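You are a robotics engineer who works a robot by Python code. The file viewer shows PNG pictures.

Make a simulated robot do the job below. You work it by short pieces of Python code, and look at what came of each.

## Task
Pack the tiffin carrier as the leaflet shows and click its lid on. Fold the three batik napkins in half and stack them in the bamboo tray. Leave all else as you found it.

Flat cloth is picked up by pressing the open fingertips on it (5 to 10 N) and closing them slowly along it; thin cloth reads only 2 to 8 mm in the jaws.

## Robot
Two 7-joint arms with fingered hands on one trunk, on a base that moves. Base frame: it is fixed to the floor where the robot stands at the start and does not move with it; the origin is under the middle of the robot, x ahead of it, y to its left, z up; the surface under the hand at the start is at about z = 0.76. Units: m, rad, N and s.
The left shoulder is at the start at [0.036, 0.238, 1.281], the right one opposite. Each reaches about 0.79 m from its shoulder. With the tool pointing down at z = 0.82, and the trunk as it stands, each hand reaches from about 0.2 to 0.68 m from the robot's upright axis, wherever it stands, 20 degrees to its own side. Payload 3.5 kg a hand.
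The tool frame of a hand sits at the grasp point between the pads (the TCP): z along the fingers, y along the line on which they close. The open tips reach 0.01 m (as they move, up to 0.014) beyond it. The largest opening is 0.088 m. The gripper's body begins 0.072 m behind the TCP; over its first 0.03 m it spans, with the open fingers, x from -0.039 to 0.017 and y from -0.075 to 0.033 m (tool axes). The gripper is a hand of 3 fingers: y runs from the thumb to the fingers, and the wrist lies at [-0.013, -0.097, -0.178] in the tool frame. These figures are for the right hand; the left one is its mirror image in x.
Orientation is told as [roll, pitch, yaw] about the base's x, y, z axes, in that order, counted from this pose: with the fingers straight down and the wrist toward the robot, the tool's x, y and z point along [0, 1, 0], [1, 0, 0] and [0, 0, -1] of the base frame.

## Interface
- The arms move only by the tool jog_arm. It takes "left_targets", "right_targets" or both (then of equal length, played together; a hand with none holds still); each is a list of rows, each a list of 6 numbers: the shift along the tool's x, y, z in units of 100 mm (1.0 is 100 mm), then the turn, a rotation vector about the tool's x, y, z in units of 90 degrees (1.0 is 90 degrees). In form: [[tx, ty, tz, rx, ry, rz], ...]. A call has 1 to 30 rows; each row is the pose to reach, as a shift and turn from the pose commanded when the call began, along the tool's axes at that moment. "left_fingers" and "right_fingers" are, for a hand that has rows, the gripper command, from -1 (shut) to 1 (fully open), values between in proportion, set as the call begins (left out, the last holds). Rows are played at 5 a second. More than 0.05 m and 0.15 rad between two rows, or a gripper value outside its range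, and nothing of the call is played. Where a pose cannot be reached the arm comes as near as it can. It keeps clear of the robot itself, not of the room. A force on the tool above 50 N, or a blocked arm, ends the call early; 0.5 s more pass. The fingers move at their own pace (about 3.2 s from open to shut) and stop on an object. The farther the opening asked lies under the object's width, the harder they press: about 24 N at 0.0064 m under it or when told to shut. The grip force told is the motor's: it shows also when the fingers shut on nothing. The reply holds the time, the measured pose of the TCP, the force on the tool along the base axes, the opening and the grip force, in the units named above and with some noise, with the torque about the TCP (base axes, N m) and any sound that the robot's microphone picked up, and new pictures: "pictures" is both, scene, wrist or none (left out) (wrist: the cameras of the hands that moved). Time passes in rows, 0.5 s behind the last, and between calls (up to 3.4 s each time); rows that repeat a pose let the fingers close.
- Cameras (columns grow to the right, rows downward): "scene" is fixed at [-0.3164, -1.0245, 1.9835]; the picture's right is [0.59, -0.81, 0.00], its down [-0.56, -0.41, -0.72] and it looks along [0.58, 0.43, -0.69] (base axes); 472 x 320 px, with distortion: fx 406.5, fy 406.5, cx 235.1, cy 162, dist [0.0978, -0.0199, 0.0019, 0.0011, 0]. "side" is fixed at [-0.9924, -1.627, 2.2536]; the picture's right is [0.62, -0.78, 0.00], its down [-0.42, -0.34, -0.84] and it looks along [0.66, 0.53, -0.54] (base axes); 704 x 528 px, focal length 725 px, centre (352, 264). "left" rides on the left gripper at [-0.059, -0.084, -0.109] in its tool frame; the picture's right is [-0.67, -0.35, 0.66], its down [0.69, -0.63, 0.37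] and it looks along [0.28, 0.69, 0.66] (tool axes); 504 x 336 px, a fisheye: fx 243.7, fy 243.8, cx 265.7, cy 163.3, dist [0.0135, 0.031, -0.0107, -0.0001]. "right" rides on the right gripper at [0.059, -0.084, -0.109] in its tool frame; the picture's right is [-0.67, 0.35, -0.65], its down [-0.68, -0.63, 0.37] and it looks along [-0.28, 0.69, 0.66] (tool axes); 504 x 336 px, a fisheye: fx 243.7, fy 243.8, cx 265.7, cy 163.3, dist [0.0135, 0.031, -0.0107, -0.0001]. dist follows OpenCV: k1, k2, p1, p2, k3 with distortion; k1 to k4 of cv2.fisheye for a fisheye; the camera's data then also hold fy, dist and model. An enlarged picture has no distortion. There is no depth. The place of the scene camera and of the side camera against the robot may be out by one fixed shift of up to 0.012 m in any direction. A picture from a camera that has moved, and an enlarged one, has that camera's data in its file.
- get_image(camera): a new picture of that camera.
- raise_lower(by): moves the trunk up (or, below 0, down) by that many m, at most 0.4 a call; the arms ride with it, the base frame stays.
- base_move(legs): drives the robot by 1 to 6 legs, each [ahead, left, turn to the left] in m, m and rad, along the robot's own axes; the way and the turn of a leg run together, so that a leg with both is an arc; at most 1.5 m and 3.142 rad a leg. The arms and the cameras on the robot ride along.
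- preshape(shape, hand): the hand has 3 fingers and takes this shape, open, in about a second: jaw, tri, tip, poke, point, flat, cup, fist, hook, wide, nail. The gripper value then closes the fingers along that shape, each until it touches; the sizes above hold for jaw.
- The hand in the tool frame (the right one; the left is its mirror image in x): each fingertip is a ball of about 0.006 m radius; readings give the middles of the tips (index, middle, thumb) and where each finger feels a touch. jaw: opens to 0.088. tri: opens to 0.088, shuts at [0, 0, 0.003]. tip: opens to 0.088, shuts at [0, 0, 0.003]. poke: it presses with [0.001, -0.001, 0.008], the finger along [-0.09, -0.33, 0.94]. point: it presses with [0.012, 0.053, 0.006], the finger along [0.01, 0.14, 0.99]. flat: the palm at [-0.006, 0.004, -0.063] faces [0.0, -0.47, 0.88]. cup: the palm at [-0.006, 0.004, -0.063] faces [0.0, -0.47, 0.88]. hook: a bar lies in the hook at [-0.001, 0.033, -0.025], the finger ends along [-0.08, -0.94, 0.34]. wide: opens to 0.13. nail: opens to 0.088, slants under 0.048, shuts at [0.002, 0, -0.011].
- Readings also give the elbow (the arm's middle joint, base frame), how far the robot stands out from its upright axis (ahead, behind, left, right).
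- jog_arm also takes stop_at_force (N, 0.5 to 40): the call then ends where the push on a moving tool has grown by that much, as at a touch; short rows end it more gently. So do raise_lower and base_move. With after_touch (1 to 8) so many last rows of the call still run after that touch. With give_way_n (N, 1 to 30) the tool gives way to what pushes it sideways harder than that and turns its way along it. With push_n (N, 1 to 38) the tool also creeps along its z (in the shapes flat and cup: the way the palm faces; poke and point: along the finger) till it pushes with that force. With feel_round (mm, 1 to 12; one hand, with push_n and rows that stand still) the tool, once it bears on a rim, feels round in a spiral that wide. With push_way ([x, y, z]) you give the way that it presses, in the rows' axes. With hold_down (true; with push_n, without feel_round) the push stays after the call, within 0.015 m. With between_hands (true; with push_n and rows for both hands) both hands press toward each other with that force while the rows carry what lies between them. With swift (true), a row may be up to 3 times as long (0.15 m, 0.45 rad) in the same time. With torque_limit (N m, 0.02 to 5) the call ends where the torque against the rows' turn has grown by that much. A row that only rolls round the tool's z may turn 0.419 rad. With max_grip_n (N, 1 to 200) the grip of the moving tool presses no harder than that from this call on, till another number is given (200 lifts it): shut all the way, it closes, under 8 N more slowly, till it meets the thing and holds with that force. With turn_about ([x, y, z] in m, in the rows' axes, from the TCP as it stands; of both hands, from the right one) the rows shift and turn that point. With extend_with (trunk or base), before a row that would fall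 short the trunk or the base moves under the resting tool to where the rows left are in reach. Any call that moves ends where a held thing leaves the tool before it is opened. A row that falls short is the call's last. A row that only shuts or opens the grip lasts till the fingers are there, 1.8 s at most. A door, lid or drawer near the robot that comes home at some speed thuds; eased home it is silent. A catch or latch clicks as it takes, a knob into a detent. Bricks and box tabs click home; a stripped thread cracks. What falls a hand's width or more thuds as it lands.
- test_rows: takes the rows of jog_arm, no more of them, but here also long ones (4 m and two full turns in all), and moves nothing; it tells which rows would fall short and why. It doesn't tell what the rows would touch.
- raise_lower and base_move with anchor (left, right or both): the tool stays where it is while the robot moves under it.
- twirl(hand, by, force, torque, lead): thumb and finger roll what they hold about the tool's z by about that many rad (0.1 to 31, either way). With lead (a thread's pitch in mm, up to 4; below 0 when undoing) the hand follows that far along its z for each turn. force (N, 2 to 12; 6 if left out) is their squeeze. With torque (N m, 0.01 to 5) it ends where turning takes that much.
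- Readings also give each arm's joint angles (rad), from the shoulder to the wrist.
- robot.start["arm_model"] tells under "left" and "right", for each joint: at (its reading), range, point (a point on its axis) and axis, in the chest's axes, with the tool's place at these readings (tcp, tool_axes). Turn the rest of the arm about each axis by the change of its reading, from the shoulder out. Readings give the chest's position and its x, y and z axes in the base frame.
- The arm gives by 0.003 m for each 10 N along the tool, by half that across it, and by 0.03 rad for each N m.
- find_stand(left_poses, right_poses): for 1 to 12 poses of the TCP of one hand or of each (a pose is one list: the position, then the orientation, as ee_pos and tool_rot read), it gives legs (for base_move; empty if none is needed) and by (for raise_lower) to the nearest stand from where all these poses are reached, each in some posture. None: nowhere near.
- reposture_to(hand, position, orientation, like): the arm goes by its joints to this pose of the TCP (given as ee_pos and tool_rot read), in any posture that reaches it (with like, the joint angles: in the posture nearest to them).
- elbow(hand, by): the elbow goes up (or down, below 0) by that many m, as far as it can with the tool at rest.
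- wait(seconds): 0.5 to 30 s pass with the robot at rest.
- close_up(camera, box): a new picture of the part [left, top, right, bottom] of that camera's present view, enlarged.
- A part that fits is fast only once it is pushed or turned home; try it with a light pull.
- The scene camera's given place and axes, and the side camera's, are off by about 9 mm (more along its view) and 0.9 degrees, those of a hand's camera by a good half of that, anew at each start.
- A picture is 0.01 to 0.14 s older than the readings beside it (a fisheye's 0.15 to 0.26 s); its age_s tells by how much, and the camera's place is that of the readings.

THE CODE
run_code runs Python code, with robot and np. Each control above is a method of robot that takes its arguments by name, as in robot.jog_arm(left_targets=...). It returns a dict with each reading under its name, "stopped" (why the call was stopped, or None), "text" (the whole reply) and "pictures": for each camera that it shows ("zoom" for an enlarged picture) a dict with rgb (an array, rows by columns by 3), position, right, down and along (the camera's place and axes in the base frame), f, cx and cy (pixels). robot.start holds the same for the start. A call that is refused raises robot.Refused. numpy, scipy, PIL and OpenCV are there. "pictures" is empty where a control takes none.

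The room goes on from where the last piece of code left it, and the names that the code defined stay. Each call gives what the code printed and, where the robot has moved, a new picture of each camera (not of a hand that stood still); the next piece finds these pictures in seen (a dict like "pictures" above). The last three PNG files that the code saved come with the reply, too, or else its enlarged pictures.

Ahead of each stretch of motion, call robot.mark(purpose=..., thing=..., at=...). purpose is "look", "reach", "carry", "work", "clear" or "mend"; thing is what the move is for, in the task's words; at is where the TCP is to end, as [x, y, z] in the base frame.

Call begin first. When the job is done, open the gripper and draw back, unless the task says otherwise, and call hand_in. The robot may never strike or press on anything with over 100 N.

Request:
begin()

```text
The code runs in /workdir/runs/start0.
time: 0.0
left_ee_pos: [0.5602, -0.0024, 1.0763]
left_tool_rot: [0.003, 0.002, 0.0]
left_contact_force: [0.0, 0.0, 0.0]
left_wrist_torque: [0.0, 0.0, 0.0]
left_opening: 0.0876
left_grasp_force: 0.1
left_shape: jaw
left_fingertips: [[-0.005, 0.049, 0.0025], [0.0088, 0.05, 0.0032], [-0.0006, -0.05, 0.0007]]
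left_joint angles: [0.948, -0.072, -0.298, 1.422, 0.658, -2.089, 1.274]
left_elbow: [0.272, 0.167, 1.106]
right_ee_pos: [0.3202, -0.441, 0.9667]
right_tool_rot: [0.0, 0.002, 0.0]
right_contact_force: [0.0, 0.0, 0.0]
right_wrist_torque: [0.0, 0.0, 0.0]
right_opening: 0.0876
right_grasp_force: 0.0
right_shape: jaw
right_fingertips: [[0.0052, 0.0491, 0.0021], [-0.0089, 0.0495, 0.0027], [0.0008, -0.05, 0.001]]
right_joint angles: [-0.634, 1.77, 0.0, 2.157, 0.752, -0.518, 1.276]
right_elbow: [0.015, -0.538, 1.327]
trunk travel left (down, up): [-0.349, 0.106]
robot x, y, heading: [0.0028, -0.0059, -0.0]
stands out: [0.62, 0.23, 0.31, 0.61]
chest position: [-0.0184, -0.0024, 1.274]
chest axes: [[0.9995, 0.0001, -0.0329], [0.0, 1.0, 0.0019], [0.0329, -0.0019, 0.9995]]
at 0 s; pictures: scene, right, left, side
```

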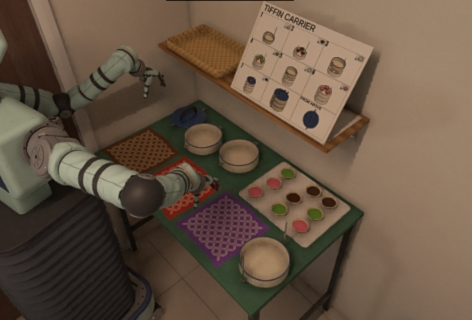

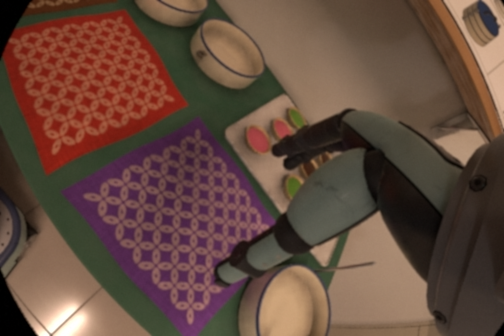

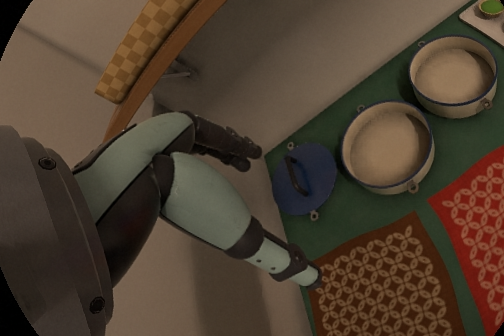

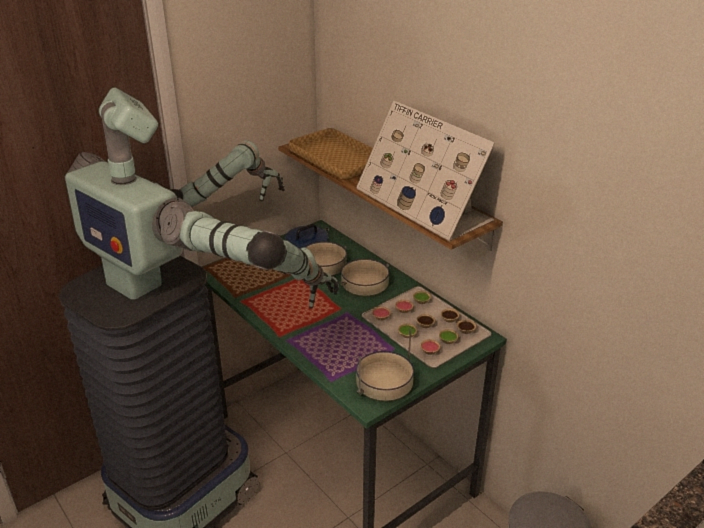

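```python
from PIL import Image
import cv2, json
def save(p,name,scale=1):
    im=Image.fromarray(p['rgb'] if isinstance(p,dict) else p)
    if scale!=1: im=im.resize((int(im.width*scale),int(im.height*scale)),Image.LANCZOS)
    im.save(name)
print(robot.start.keys())
r=robot.close_up(camera='scene',box=[225,0,385,150])
print(r.keys(), {k:v for k,v in r['pictures']['zoom'].items() if k!='rgb'}, r['pictures']['zoom']['rgb'].shape)
save(r['pictures']['zoom'],'a.png')
r=robot.close_up(camera='side',box=[350,95,500,245])
save(r['pictures']['zoom'],'b.png')
print(r['pictures']['zoom']['rgb'].shape)
print(robot.start['arm_model'])
for k,p in robot.start['pictures'].items(): print(k,{a:b for a,b in p.items() if a!='rgb'})
```

```text
dict_keys(['stopped', 'text', 'time', 'left_ee_pos', 'left_tool_rot', 'left_contact_force', 'left_wrist_torque', 'left_opening', 'left_grasp_force', 'left_shape', 'left_fingertips', 'left_joint angles', 'left_elbow', 'right_ee_pos', 'right_tool_rot', 'right_contact_force', 'right_wrist_torque', 'right_opening', 'right_grasp_force', 'right_shape', 'right_fingertips', 'right_joint angles', 'right_elbow', 'trunk travel left (down, up)', 'robot x, y, heading', 'stands out', 'chest position', 'chest axes', 'pictures', 'arm_model'])
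dict_keys(['stopped', 'text', '2.16 times; it has an f, cx and cy of its own', 'pictures']) {'position': array([-0.3164, -1.0245,  1.9835]), 'right': array([ 0.5914, -0.8063,  0.    ]), 'down': array([-0.5587, -0.4098, -0.7211]), 'along': array([ 0.5814,  0.4265, -0.6928]), 'f': 877.6, 'cx': 87.2, 'cy': 344.6, 'age_s': 0.026} (319, 472, 3)
(528, 704, 3)
{'left': {'at': [0.94806, -0.07191, -0.29793, 1.42209, 0.65764, -2.08933, 1.27409], 'range': [[-1.15192, 2.96706], [-0.40143, 2.56563], [-2.56563, 2.56563], [0.03491, 2.51327], [-2.86234, 2.86234], [-2.86234, 2.86234], [-3.00197, 3.00197]], 'point': [[0.0378, 0.1754, 0.0008], [0.054, 0.2404, 0.0086], [0.1225, 0.2234, -0.0478], [0.2958, 0.1691, -0.1587], [0.3682, 0.1175, -0.1228], [0.4803, 0.0144, -0.0019], [0.5148, 0.0144, -0.0447]], 'axis': [[0.0004, -0.9559, -0.2937], [0.582, -0.2386, 0.7774], [-0.7578, 0.1878, 0.6249], [-0.4529, -0.8408, -0.2965], [-0.5768, 0.53, -0.6216], [-0.9587, -0.2527, -0.1304], [-0.6277, 0.0007, 0.7784]], 'slides': [False, False, False, False, False, False, False], 'tcp': [0.583, 0.0016, -0.1765], 'tool_axes': [[0.0005, 1.0, -0.0004], [0.9995, -0.0005, 0.0329], [0.0329, -0.0005, -0.9995]]}, 'right': {'at': [-0.63338, 1.76994, -0.0007, 2.1567, 0.75224, -0.51854, 1.27601], 'range': [[-1.15192, 2.96706], [-0.40143, 2.56563], [-2.56563, 2.56563], [0.03491, 2.51327], [-2.86234, 2.86234], [-2.86234, 2.86234], [-3.00197, 3.00197]], 'point': [[0.0378, -0.1706, 0.0015], [0.026, -0.2369, 0.0053], [0.0206, -0.3248, 0.025], [0.0313, -0.5353, 0.0547], [0.1072, -0.5257, -0.0031], [0.2443, -0.4495, -0.118], [0.2788, -0.4496, -0.1608]], 'axis': [[-0.0006, -0.9548, 0.2973], [-0.807, 0.176, 0.5638], [-0.06, -0.974, 0.2183], [0.5881, 0.1422, 0.7962], [0.7052, 0.3919, -0.5909], [0.9589, -0.2518, 0.1308], [0.6272, -0.0027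, -0.7789]], 'slides': [False, False, False, False, False, False, False], 'tcp': [0.3468, -0.4374, -0.2926], 'tool_axes': [[0.0006, 1.0, -0.003], [0.9995, -0.0005, 0.0321], [0.0321, -0.003, -0.9995]]}}
scene {'position': array([-0.3164, -1.0245,  1.9835]), 'right': array([ 0.5914, -0.8063,  0.    ]), 'down': array([-0.5587, -0.4098, -0.7211]), 'along': array([ 0.5814,  0.4265, -0.6928]), 'f': 406.5, 'cx': 235.1, 'cy': 162.0, 'fy': 406.5, 'dist': array([ 0.0978, -0.0199,  0.0019,  0.0011,  0.    ]), 'model': 'radial', 'age_s': 0.026}
right {'position': array([ 0.2365, -0.382 ,  1.0766]), 'right': array([ 0.3495, -0.6712,  0.6538]), 'down': array([-0.6309, -0.6844, -0.3654]), 'along': array([ 0.6927, -0.2847, -0.6627]), 'f': 243.7, 'cx': 265.7, 'cy': 163.3, 'fy': 243.8, 'dist': array([ 0.0135,  0.031 , -0.0107, -0.0001]), 'model': 'fisheye', 'age_s': 0.195}
left {'position': array([ 0.4764, -0.0615,  1.1853]), 'right': array([-0.3504, -0.6666, -0.6579]), 'down': array([-0.6294,  0.6878, -0.3618]), 'along': array([ 0.6937,  0.2873, -0.6605]), 'f': 243.7, 'cx': 265.7, 'cy': 163.3, 'fy': 243.8, 'dist': array([ 0.0135,  0.031 , -0.0107, -0.0001]), 'model': 'fisheye', 'age_s': 0.171}
side {'position': array([-0.9924, -1.627 ,  2.2536]), 'right': array([ 0.6247, -0.7809,  0.    ]), 'down': array([-0.4206, -0.3364, -0.8426]), 'along': array([ 0.658 ,  0.5263, -0.5386]), 'f': 725.3, 'cx': 352.0, 'cy': 264.0, 'age_s': 0.018}
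at 0 s; pictures: a.png, b.png
```

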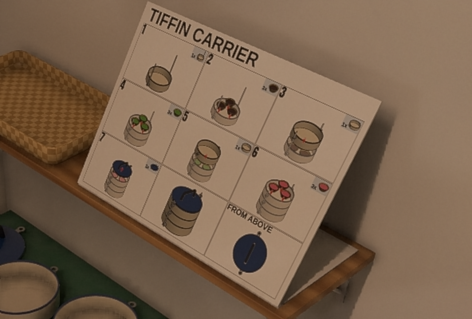

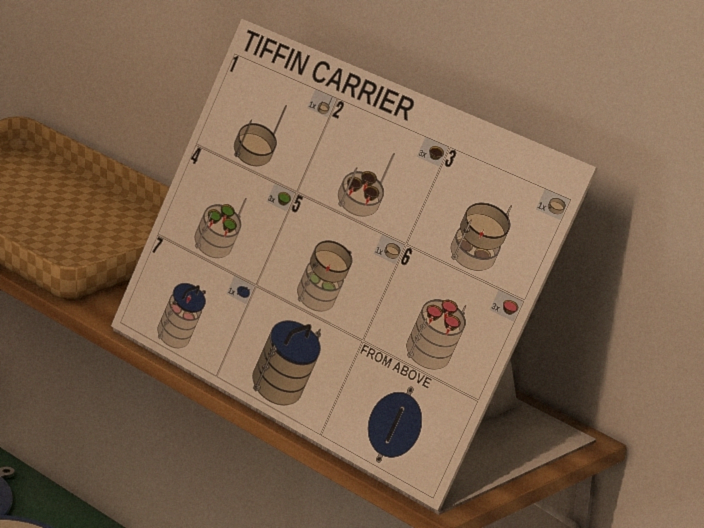

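```python
def zoom(cam,box,name=None,scale=1,gain=1.0):
    r=robot.close_up(camera=cam,box=box)
    p=r['pictures']['zoom']
    if name:
        save(np.clip(p['rgb'].astype(float)*gain,0,255).astype(np.uint8),name,scale)
    return p
z1=zoom('side',[385,105,475,170],'a.png',1.5,1.5)
z2=zoom('side',[360,145,450,210],'b.png',1.5,1.5)
z3=zoom('side',[410,145,500,235],'c.png',1.5,1.5)
```

```text
at 0 s; pictures: a.png, b.png, c.png
```

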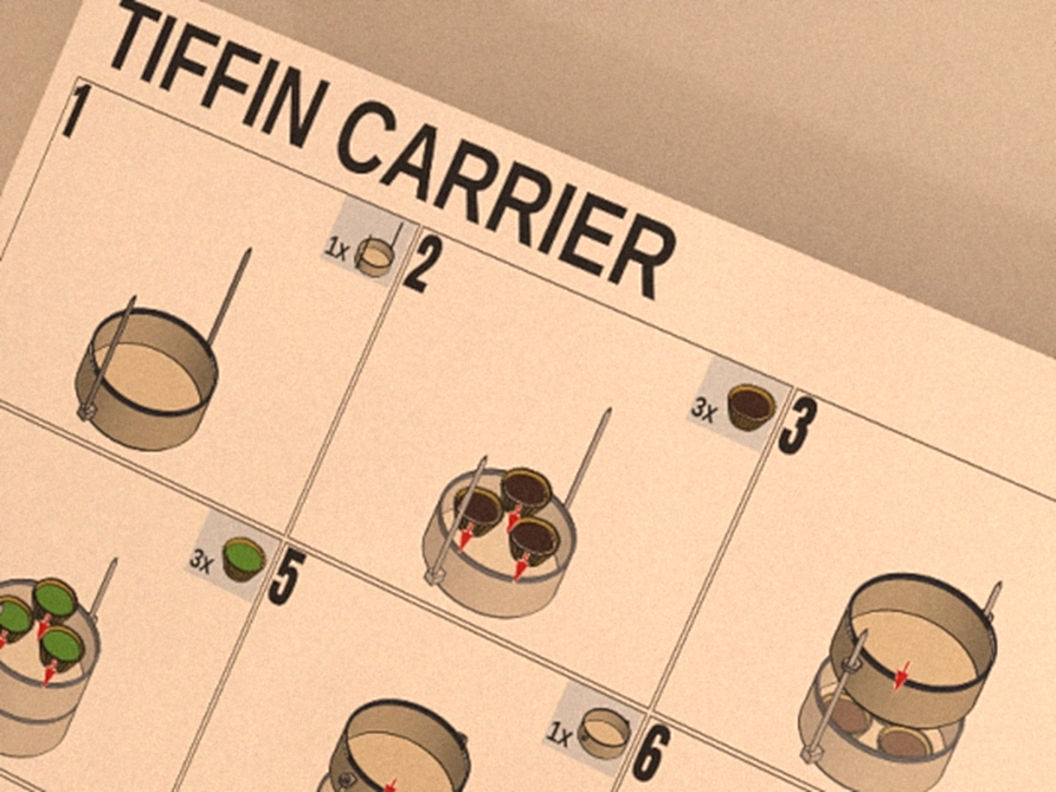

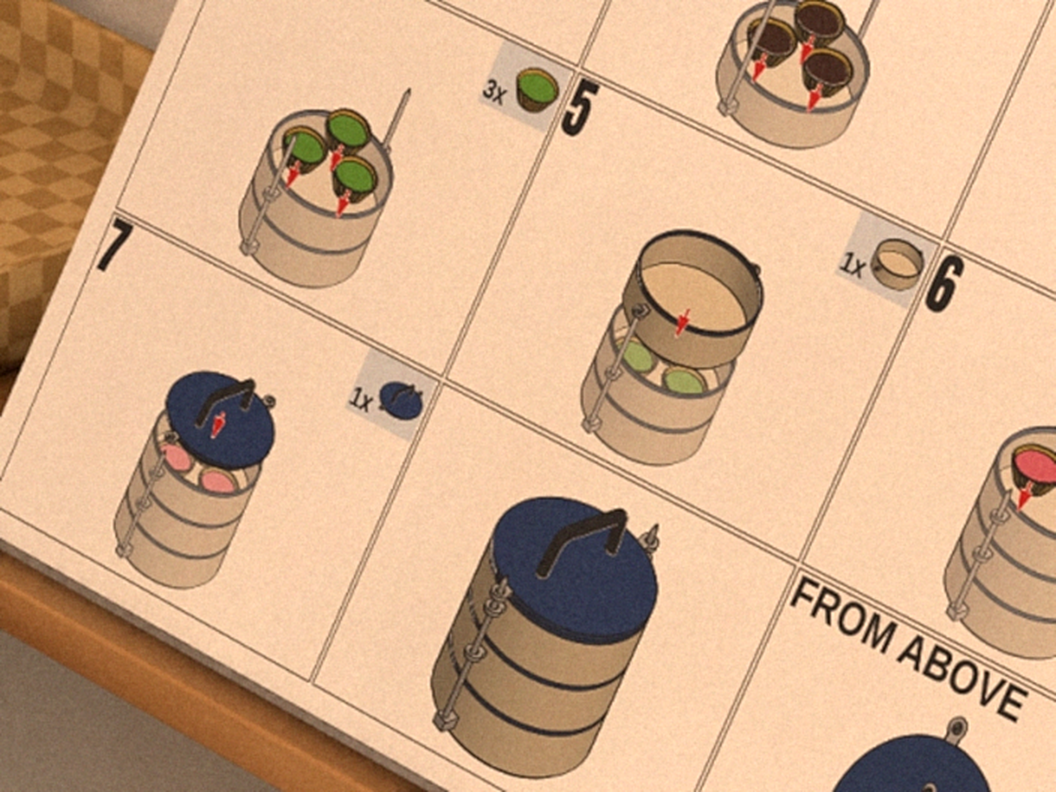

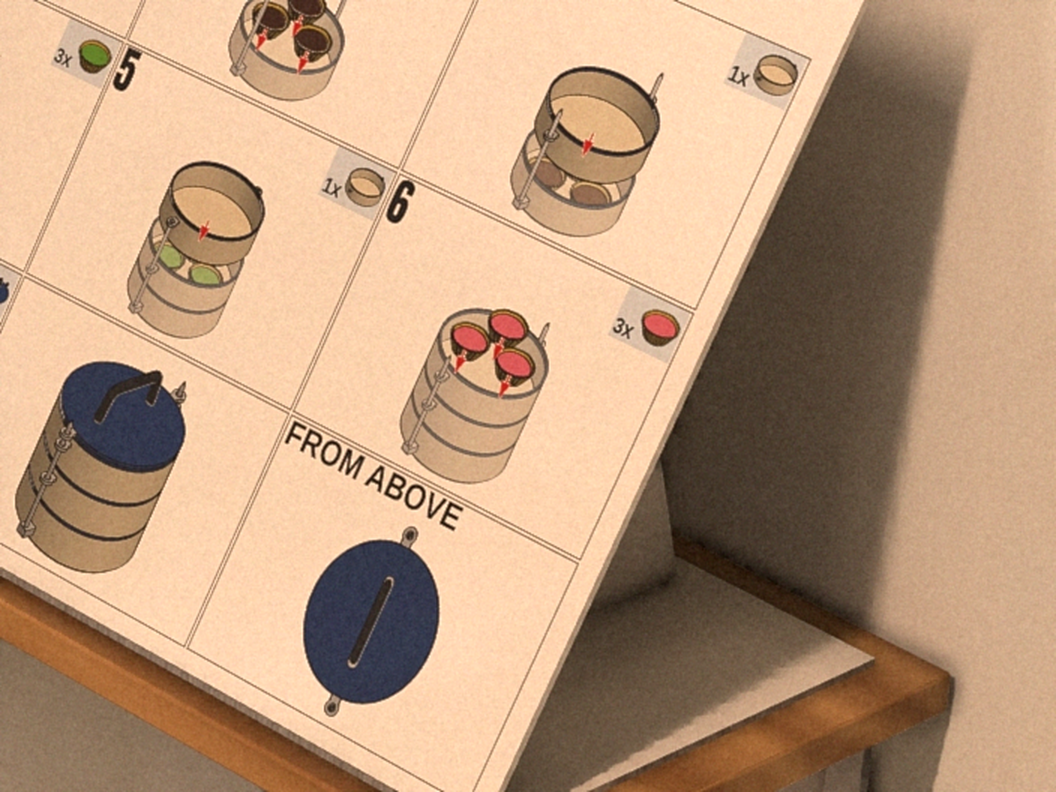

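```python
z4=zoom('side',[335,320,445,410],'a.png',1.5,1.5)
z5=zoom('side',[275,210,405,305],'b.png',1.5,1.5)
z6=zoom('side',[355,275,505,375],'c.png',1.5,1.5)
```

```text
at 0 s; pictures: a.png, b.png, c.png
```

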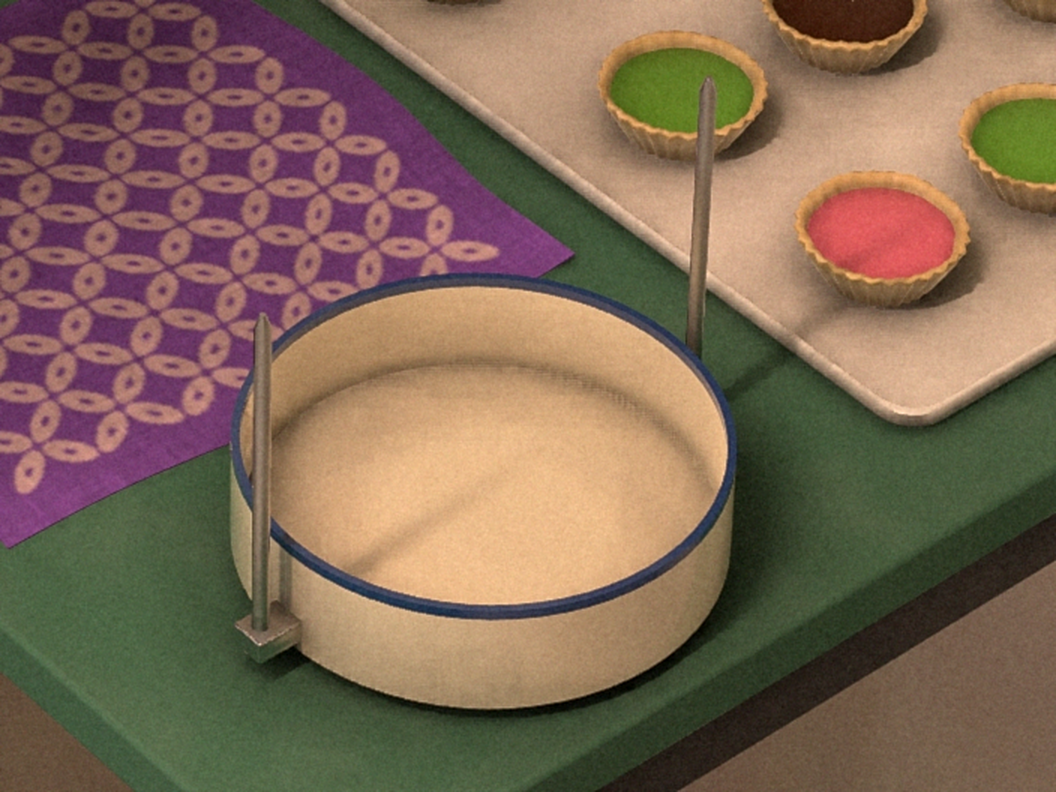

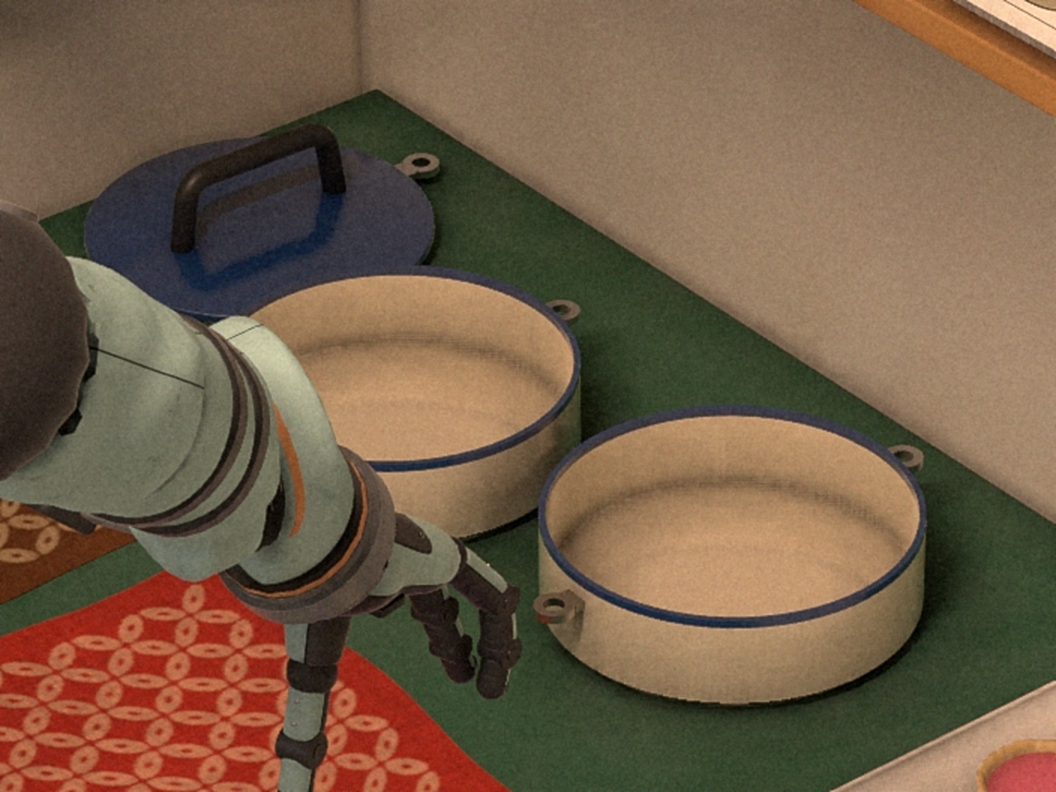

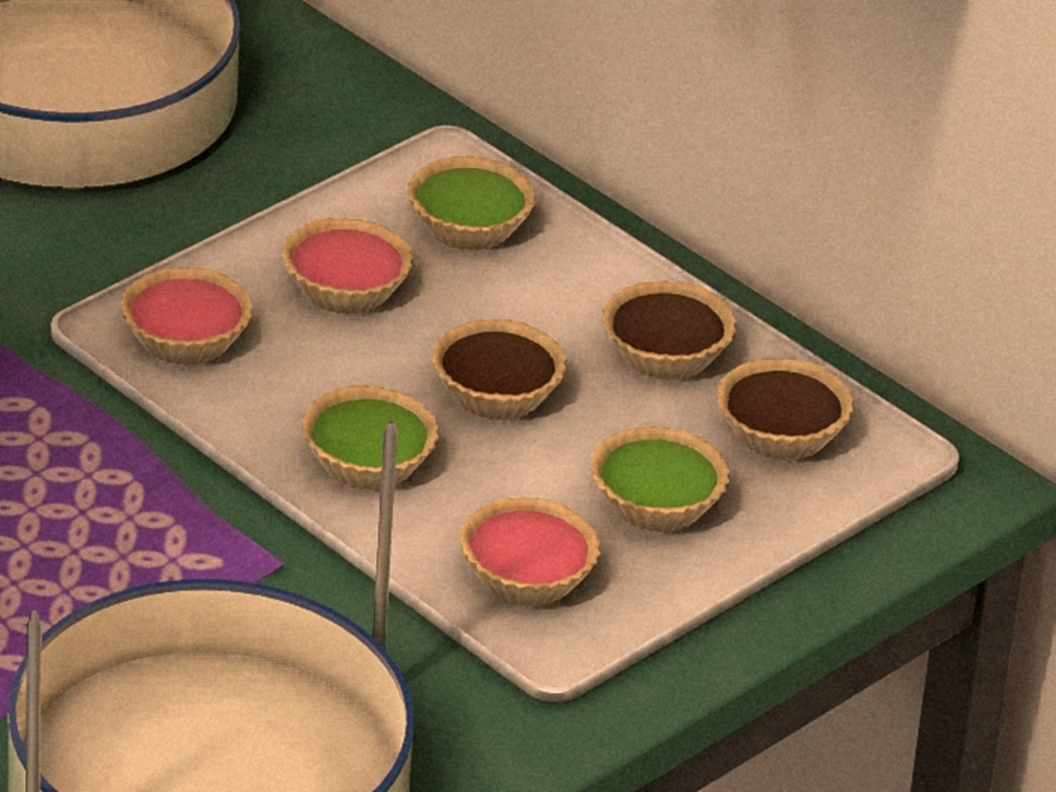

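```python
z7=zoom('scene',[85,85,375,320],'a.png',2.4,1.5)
z8=zoom('side',[195,115,400,340],'b.png',1.6,1.5)
save(np.clip(robot.start['pictures']['left']['rgb']*1.4,0,255).astype(np.uint8),'c.png',2.4)
```

```text
at 0 s; pictures: a.png, b.png, c.png
```

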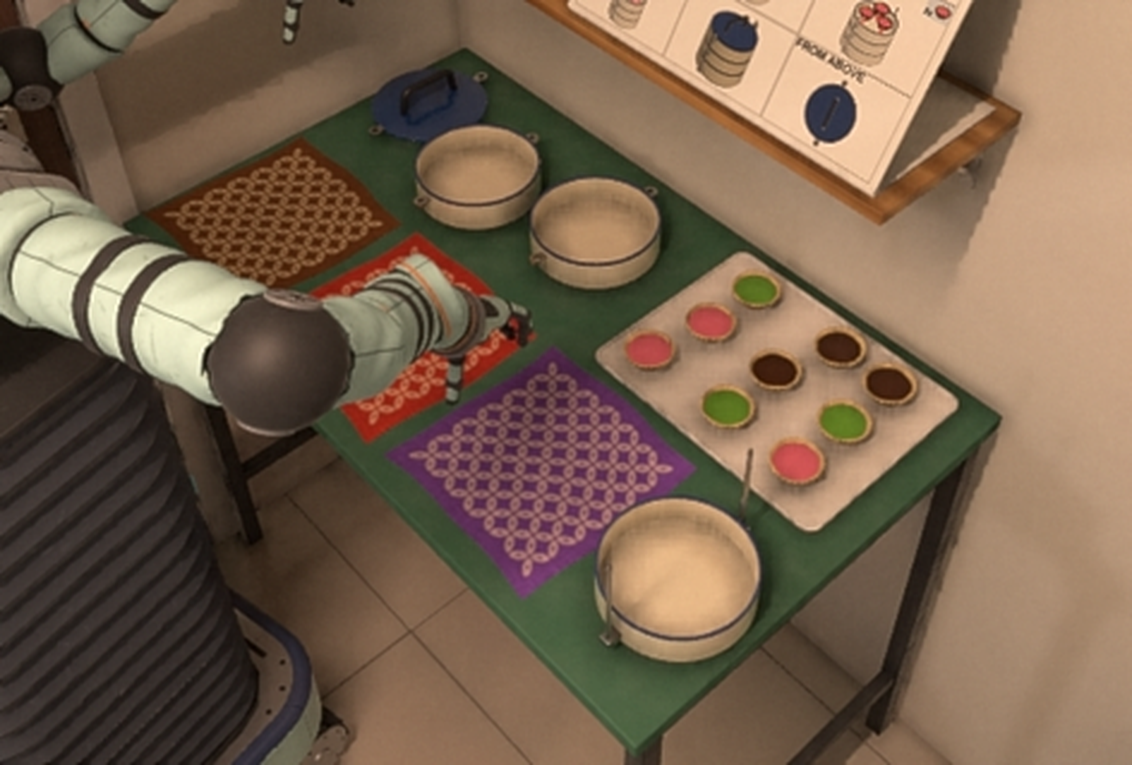

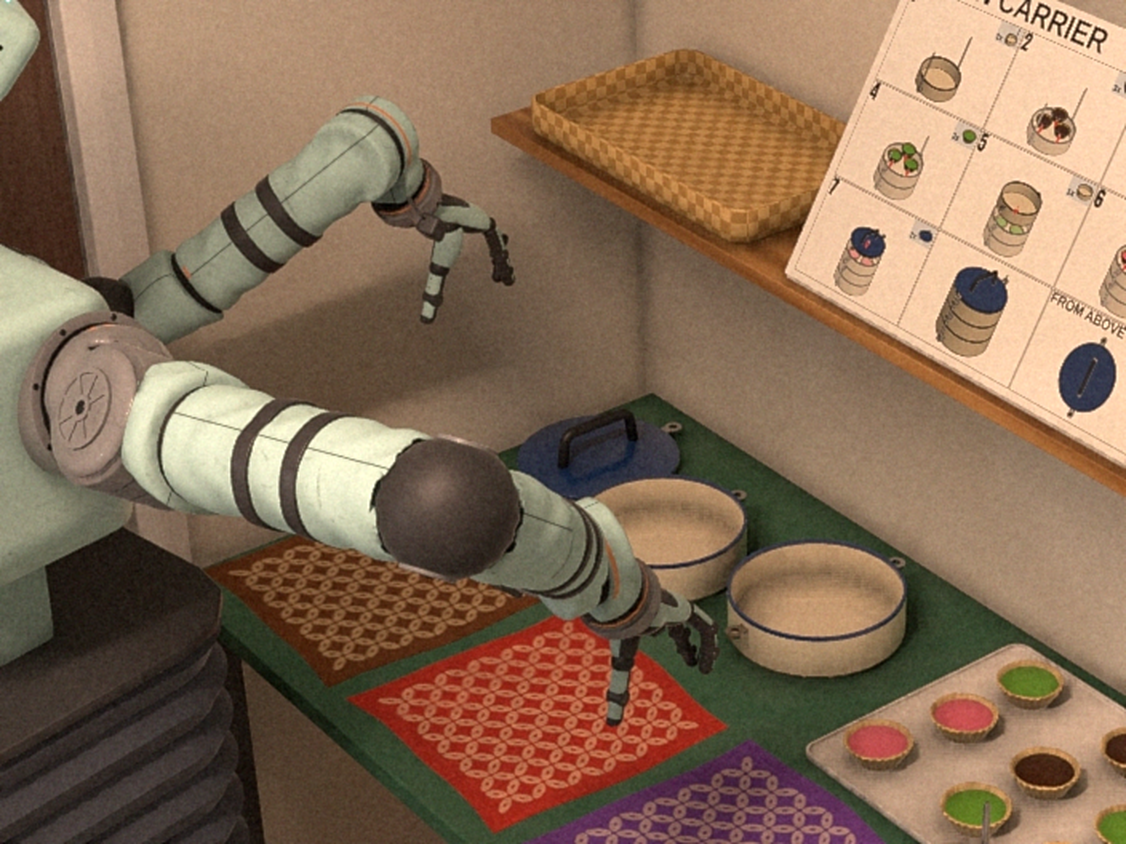

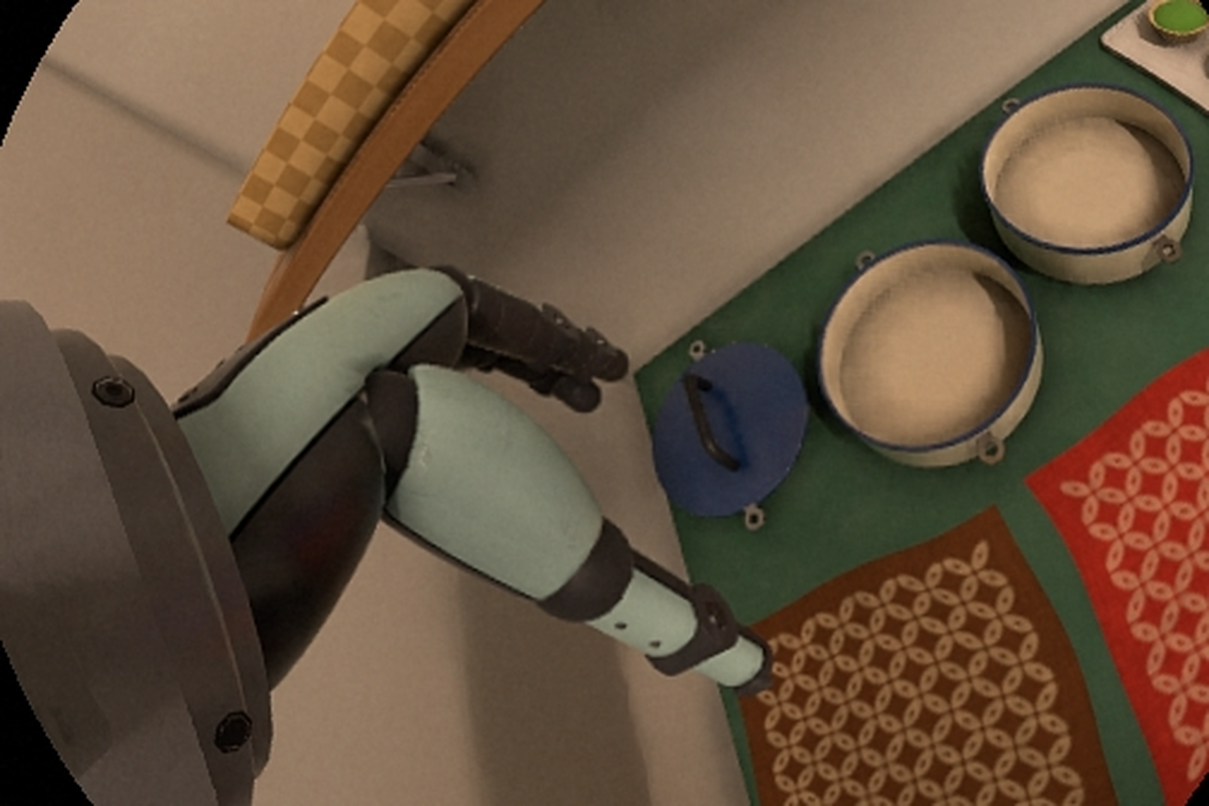

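```python
from scipy.spatial.transform import Rotation as Rot
from scipy.optimize import least_squares
def camR(p): return np.array([p['right'],p['down'],p['along']],float)
def ray_c(p,u,v):
    fy=p.get('fy',p['f']); m=p.get('model')
    K=np.array([[p['f'],0,p['cx']],[0,fy,p['cy']],[0,0,1.]])
    pt=np.array([[[u,v]]],float)
    if m=='fisheye':
        xd=(u-p['cx'])/p['f']; yd=(v-p['cy'])/fy; td=np.hypot(xd,yd); k=p['dist']; t=td
        for _ in range(20): t=td/(1+k[0]*t**2+k[1]*t**4+k[2]*t**6+k[3]*t**8)
        d=np.array([np.sin(t)*xd/td,np.sin(t)*yd/td,np.cos(t)])
    elif m=='radial':
        q=cv2.undistortPoints(pt,K,np.array(p['dist'],float))[0,0]; d=np.array([q[0],q[1],1.])
    else: d=np.array([(u-p['cx'])/p['f'],(v-p['cy'])/fy,1.])
    return d/np.linalg.norm(d)
def ray(p,u,v):
    d=camR(p).T@ray_c(p,u,v); return np.array(p['position'],float),d/np.linalg.norm(d)
def onz(p,u,v,z):
    o,d=ray(p,u,v); return o+d*(z-o[2])/d[2]
def proj(p,X):
    X=np.atleast_2d(np.array(X,float)); c=(X-np.array(p['position']))@camR(p).T
    fy=p.get('fy',p['f']); m=p.get('model')
    if m=='fisheye':
        r=np.hypot(c[:,0],c[:,1]); t=np.arctan2(r,c[:,2]); k=p['dist']
        td=t*(1+k[0]*t**2+k[1]*t**4+k[2]*t**6+k[3]*t**8)
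        x=td*c[:,0]/r; y=td*c[:,1]/r
    else:
        x=c[:,0]/c[:,2]; y=c[:,1]/c[:,2]
        if m=='radial':
            k1,k2,p1,p2,k3=p['dist']; r2=x*x+y*y; s=1+k1*r2+k2*r2**2+k3*r2**3
            x,y=x*s+2*p1*x*y+p2*(r2+2*x*x), y*s+p1*(r2+2*y*y)+2*p2*x*y
    return np.stack([p['f']*x+p['cx'],fy*y+p['cy']],1)
def tri(obs):
    A=np.zeros((3,3));b=np.zeros(3)
    for p,u,v in obs:
        o,d=ray(p,u,v); M=np.eye(3)-np.outer(d,d); A+=M;b+=M@o
    X=np.linalg.solve(A,b)
    return X,[round(float(np.linalg.norm(np.cross(X-ray(p,u,v)[0],ray(p,u,v)[1]))),4) for p,u,v in obs]
np.set_printoptions(precision=4,suppress=True,linewidth=160)
for n,(u,v) in dict(tFR=(1000,418),tNR=(637,753),tFL=(466,48),purA=(553,346),purB=(696,467),purC=(523,598),purD=(388,457),redA=(417,233),redB=(538,337),redC=(367,443),brA=(301,139),brB=(400,223),brD=(143,215)).items():
    print(n,onz(z7,u/2.4,v/2.4,0.76))
zl1=zoom('left',[255,20,504,230],'a.png',2.4,1.5)
zr1=zoom('right',[0,0,280,200],'b.png',2.4,1.5)
zr2=zoom('right',[150,130,400,336],'c.png',2.4,1.5)
for z in (zl1,zr1,zr2): print({k:v for k,v in z.items() if k!='rgb'},z['rgb'].shape)
```

```text
tFR [ 0.774  -0.8295  0.76  ]
tNR [ 0.1879 -0.7184  0.76  ]
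tFL [0.9758 0.1505 0.76  ]
purA [ 0.5552 -0.3398  0.76  ]
purB [ 0.5041 -0.5814  0.76  ]
purC [ 0.2558 -0.5277  0.76  ]
purD [ 0.3087 -0.2911  0.76  ]
redA [ 0.6098 -0.0698  0.76  ]
redB [ 0.5562 -0.3157  0.76  ]
redC [ 0.3093 -0.2581  0.76  ]
brA [0.6608 0.1978 0.76  ]
brB [ 0.6112 -0.0381  0.76  ]
brD [0.4167 0.2542 0.76  ]
{'position': array([ 0.4764, -0.0615,  1.1853]), 'right': array([-0.3504, -0.6666, -0.6579]), 'down': array([-0.6294,  0.6878, -0.3618]), 'along': array([ 0.6937,  0.2873, -0.6605]), 'f': 294.4, 'cx': 14.4, 'cy': 339.4, 'age_s': 0.171} (504, 504, 3)
{'position': array([ 0.2365, -0.382 ,  1.0766]), 'right': array([ 0.3495, -0.6712,  0.6538]), 'down': array([-0.6309, -0.6844, -0.3654]), 'along': array([ 0.6927, -0.2847, -0.6627]), 'f': 211.0, 'cx': 452.4, 'cy': 452.4, 'age_s': 0.195} (504, 504, 3)
{'position': array([ 0.2365, -0.382 ,  1.0766]), 'right': array([ 0.3495, -0.6712,  0.6538]), 'down': array([-0.6309, -0.6844, -0.3654]), 'along': array([ 0.6927, -0.2847, -0.6627]), 'f': 372.4, 'cx': 229.0, 'cy': 103.5, 'age_s': 0.195} (504, 504, 3)
at 0 s; pictures: a.png, b.png, c.png
```

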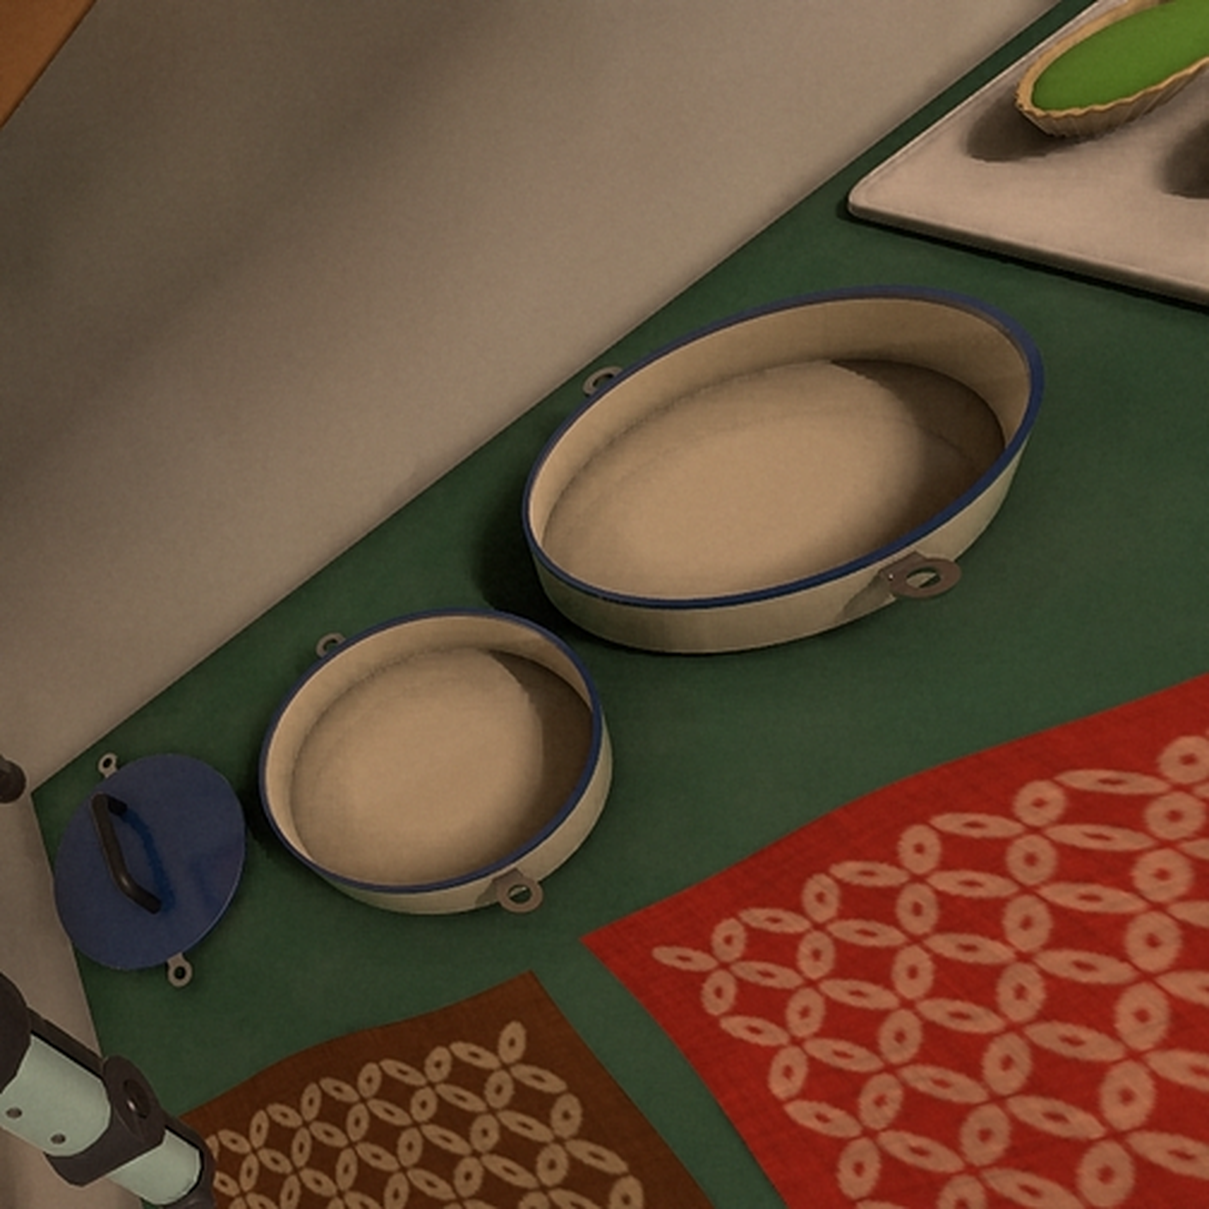

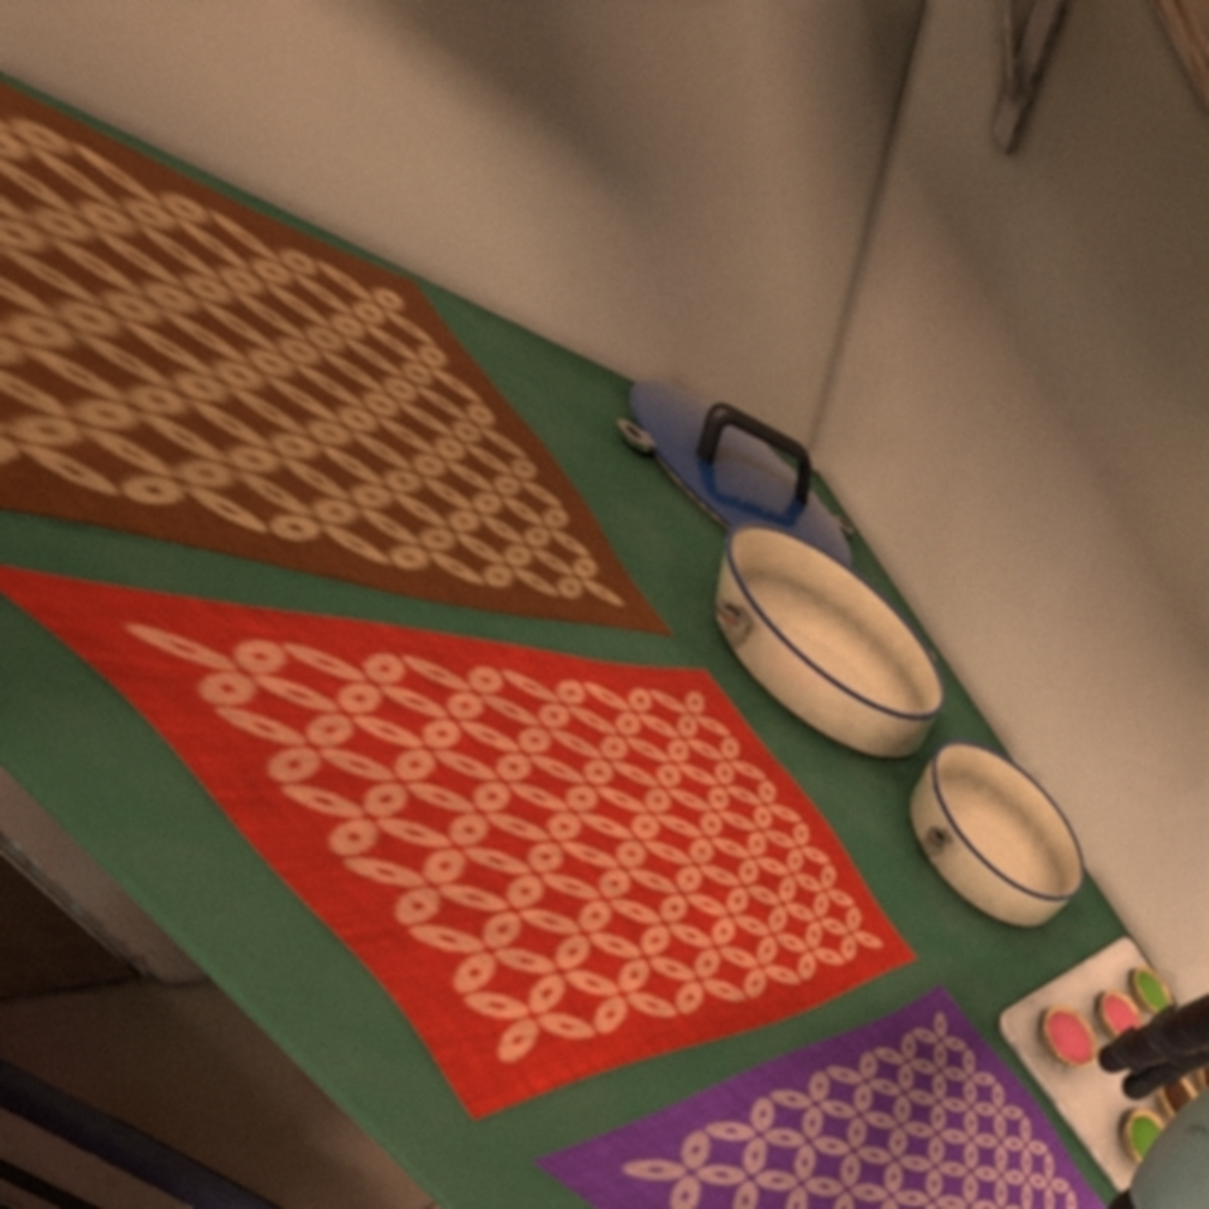

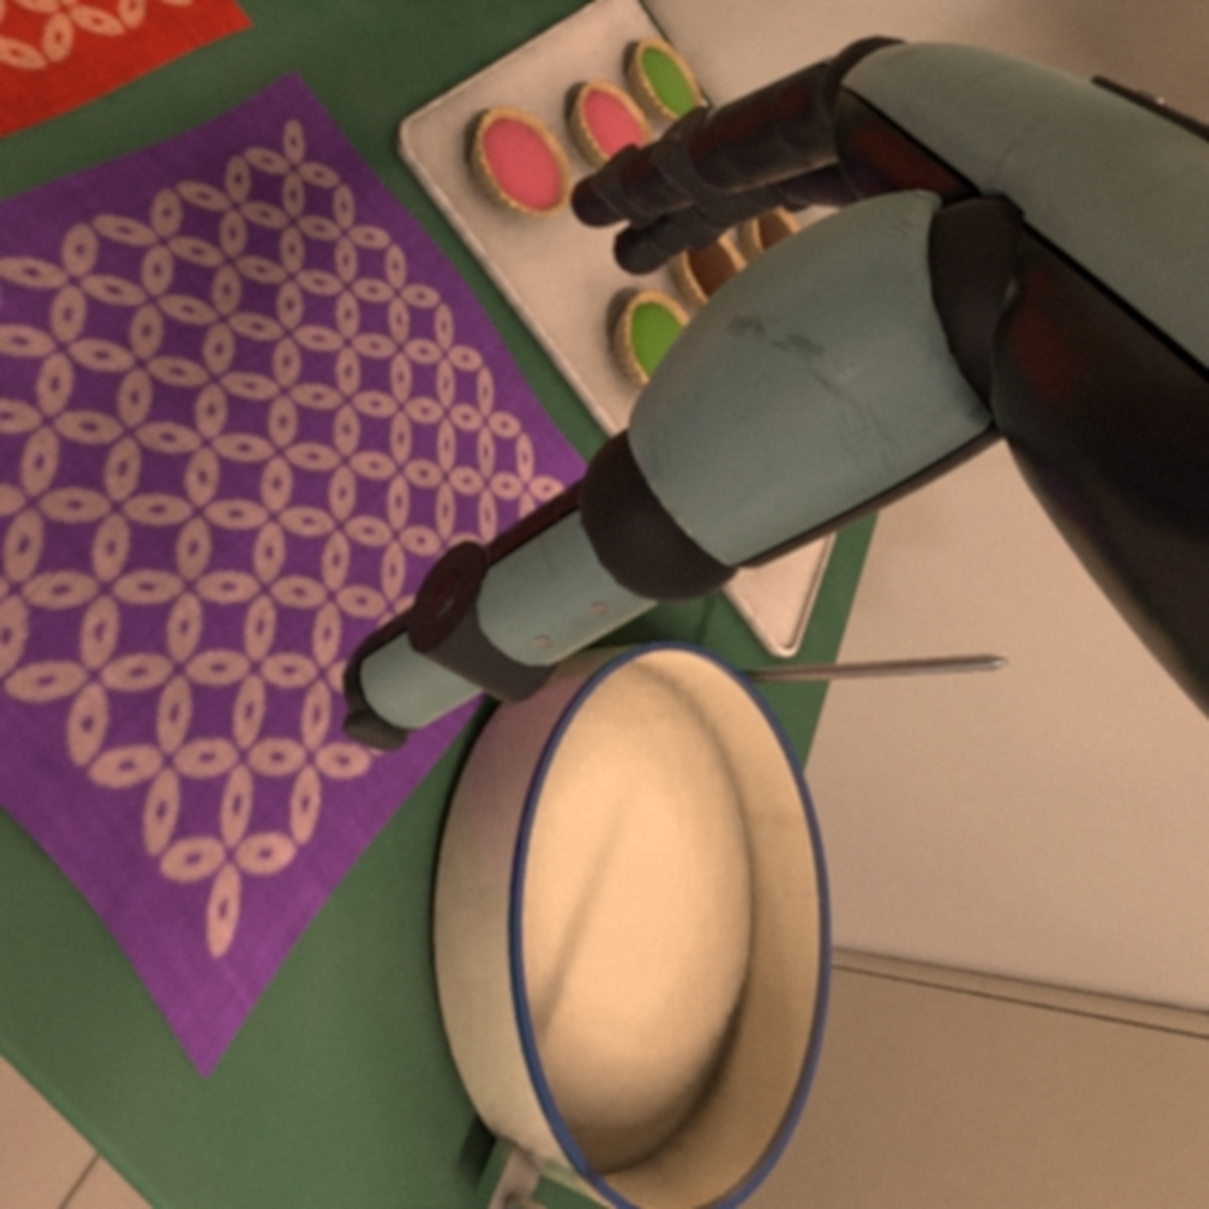

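```python
z9=zoom('side',[235,150,345,233],'a.png',1.5,1.5)
z10=zoom('scene',[120,15,260,110],'b.png',2.4,1.5)
z11=zoom('scene',[170,150,250,204],'c.png',2.4,1.5)
R0=np.array([[0,1,0],[1,0,0],[0,0,-1.]]).T
def rpy2R(rpy): return Rot.from_euler('xyz',rpy).as_matrix()@R0
def R2rpy(R): return Rot.from_matrix(R@R0.T).as_euler('xyz')
S=robot.start
for h in ('left','right'):
    R=rpy2R(S[h+'_tool_rot']); p=np.array(S[h+'_ee_pos'])
    tips=p+np.array(S[h+'_fingertips'])@R.T
    print(h,tips)
    print(proj(z9,tips)*1.5,proj(z10,tips)*2.4,proj(z11,tips)*2.4, proj(z5,tips)*1.5)
    print('own',proj(S['pictures'][h],tips)*2.4, proj(zr2,tips)*2.4)
```

```text
left [[ 0.6092 -0.0074  1.0737]
 [ 0.6102  0.0064  1.073 ]
 [ 0.5102 -0.003   1.0757]]
[[400.0756 477.097 ]
 [374.8507 466.8478]
 [199.1869 568.7884]] [[366.8378 611.0212]
 [347.5842 601.6885]
 [213.0091 701.3418]] [[ -59.6105 -828.946 ]
 [ -93.1176 -845.1877]
 [-327.3192 -671.7606]] [[  12.9796  -71.0824]
 [  -8.4941  -79.8074]
 [-158.034     6.9731]]
own [[608.1481 372.6378]
 [580.5107 401.6761]
 [739.0615 671.4823]] [[ -167.3178 -2608.2821]
 [ -236.0956 -2719.7245]
 [-1180.8372 -4440.9105]]
right [[ 0.3693 -0.4358  0.9645]
 [ 0.3697 -0.4499  0.9639]
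 [ 0.2702 -0.4402  0.9658]]
[[ 871.256  1439.7449]
 [ 905.7454 1456.7453]
 [ 675.0575 1586.4015]] [[ 761.3957 1454.8186]
 [ 789.1733 1470.5711]
 [ 612.8153 1611.1019]] [[627.0397 639.5172]
 [675.3812 666.9314]
 [368.4649 911.4976]] [[414.0885 748.4055]
 [443.4488 762.8777]
 [247.0676 873.252 ]]
own [[667.3828 372.6116]
 [695.4008 403.2494]
 [535.375  671.7587]] [[595.0423 218.8721]
 [638.0898 265.7616]
 [379.2712 714.1156]]
at 0 s; pictures: a.png, b.png, c.png
```

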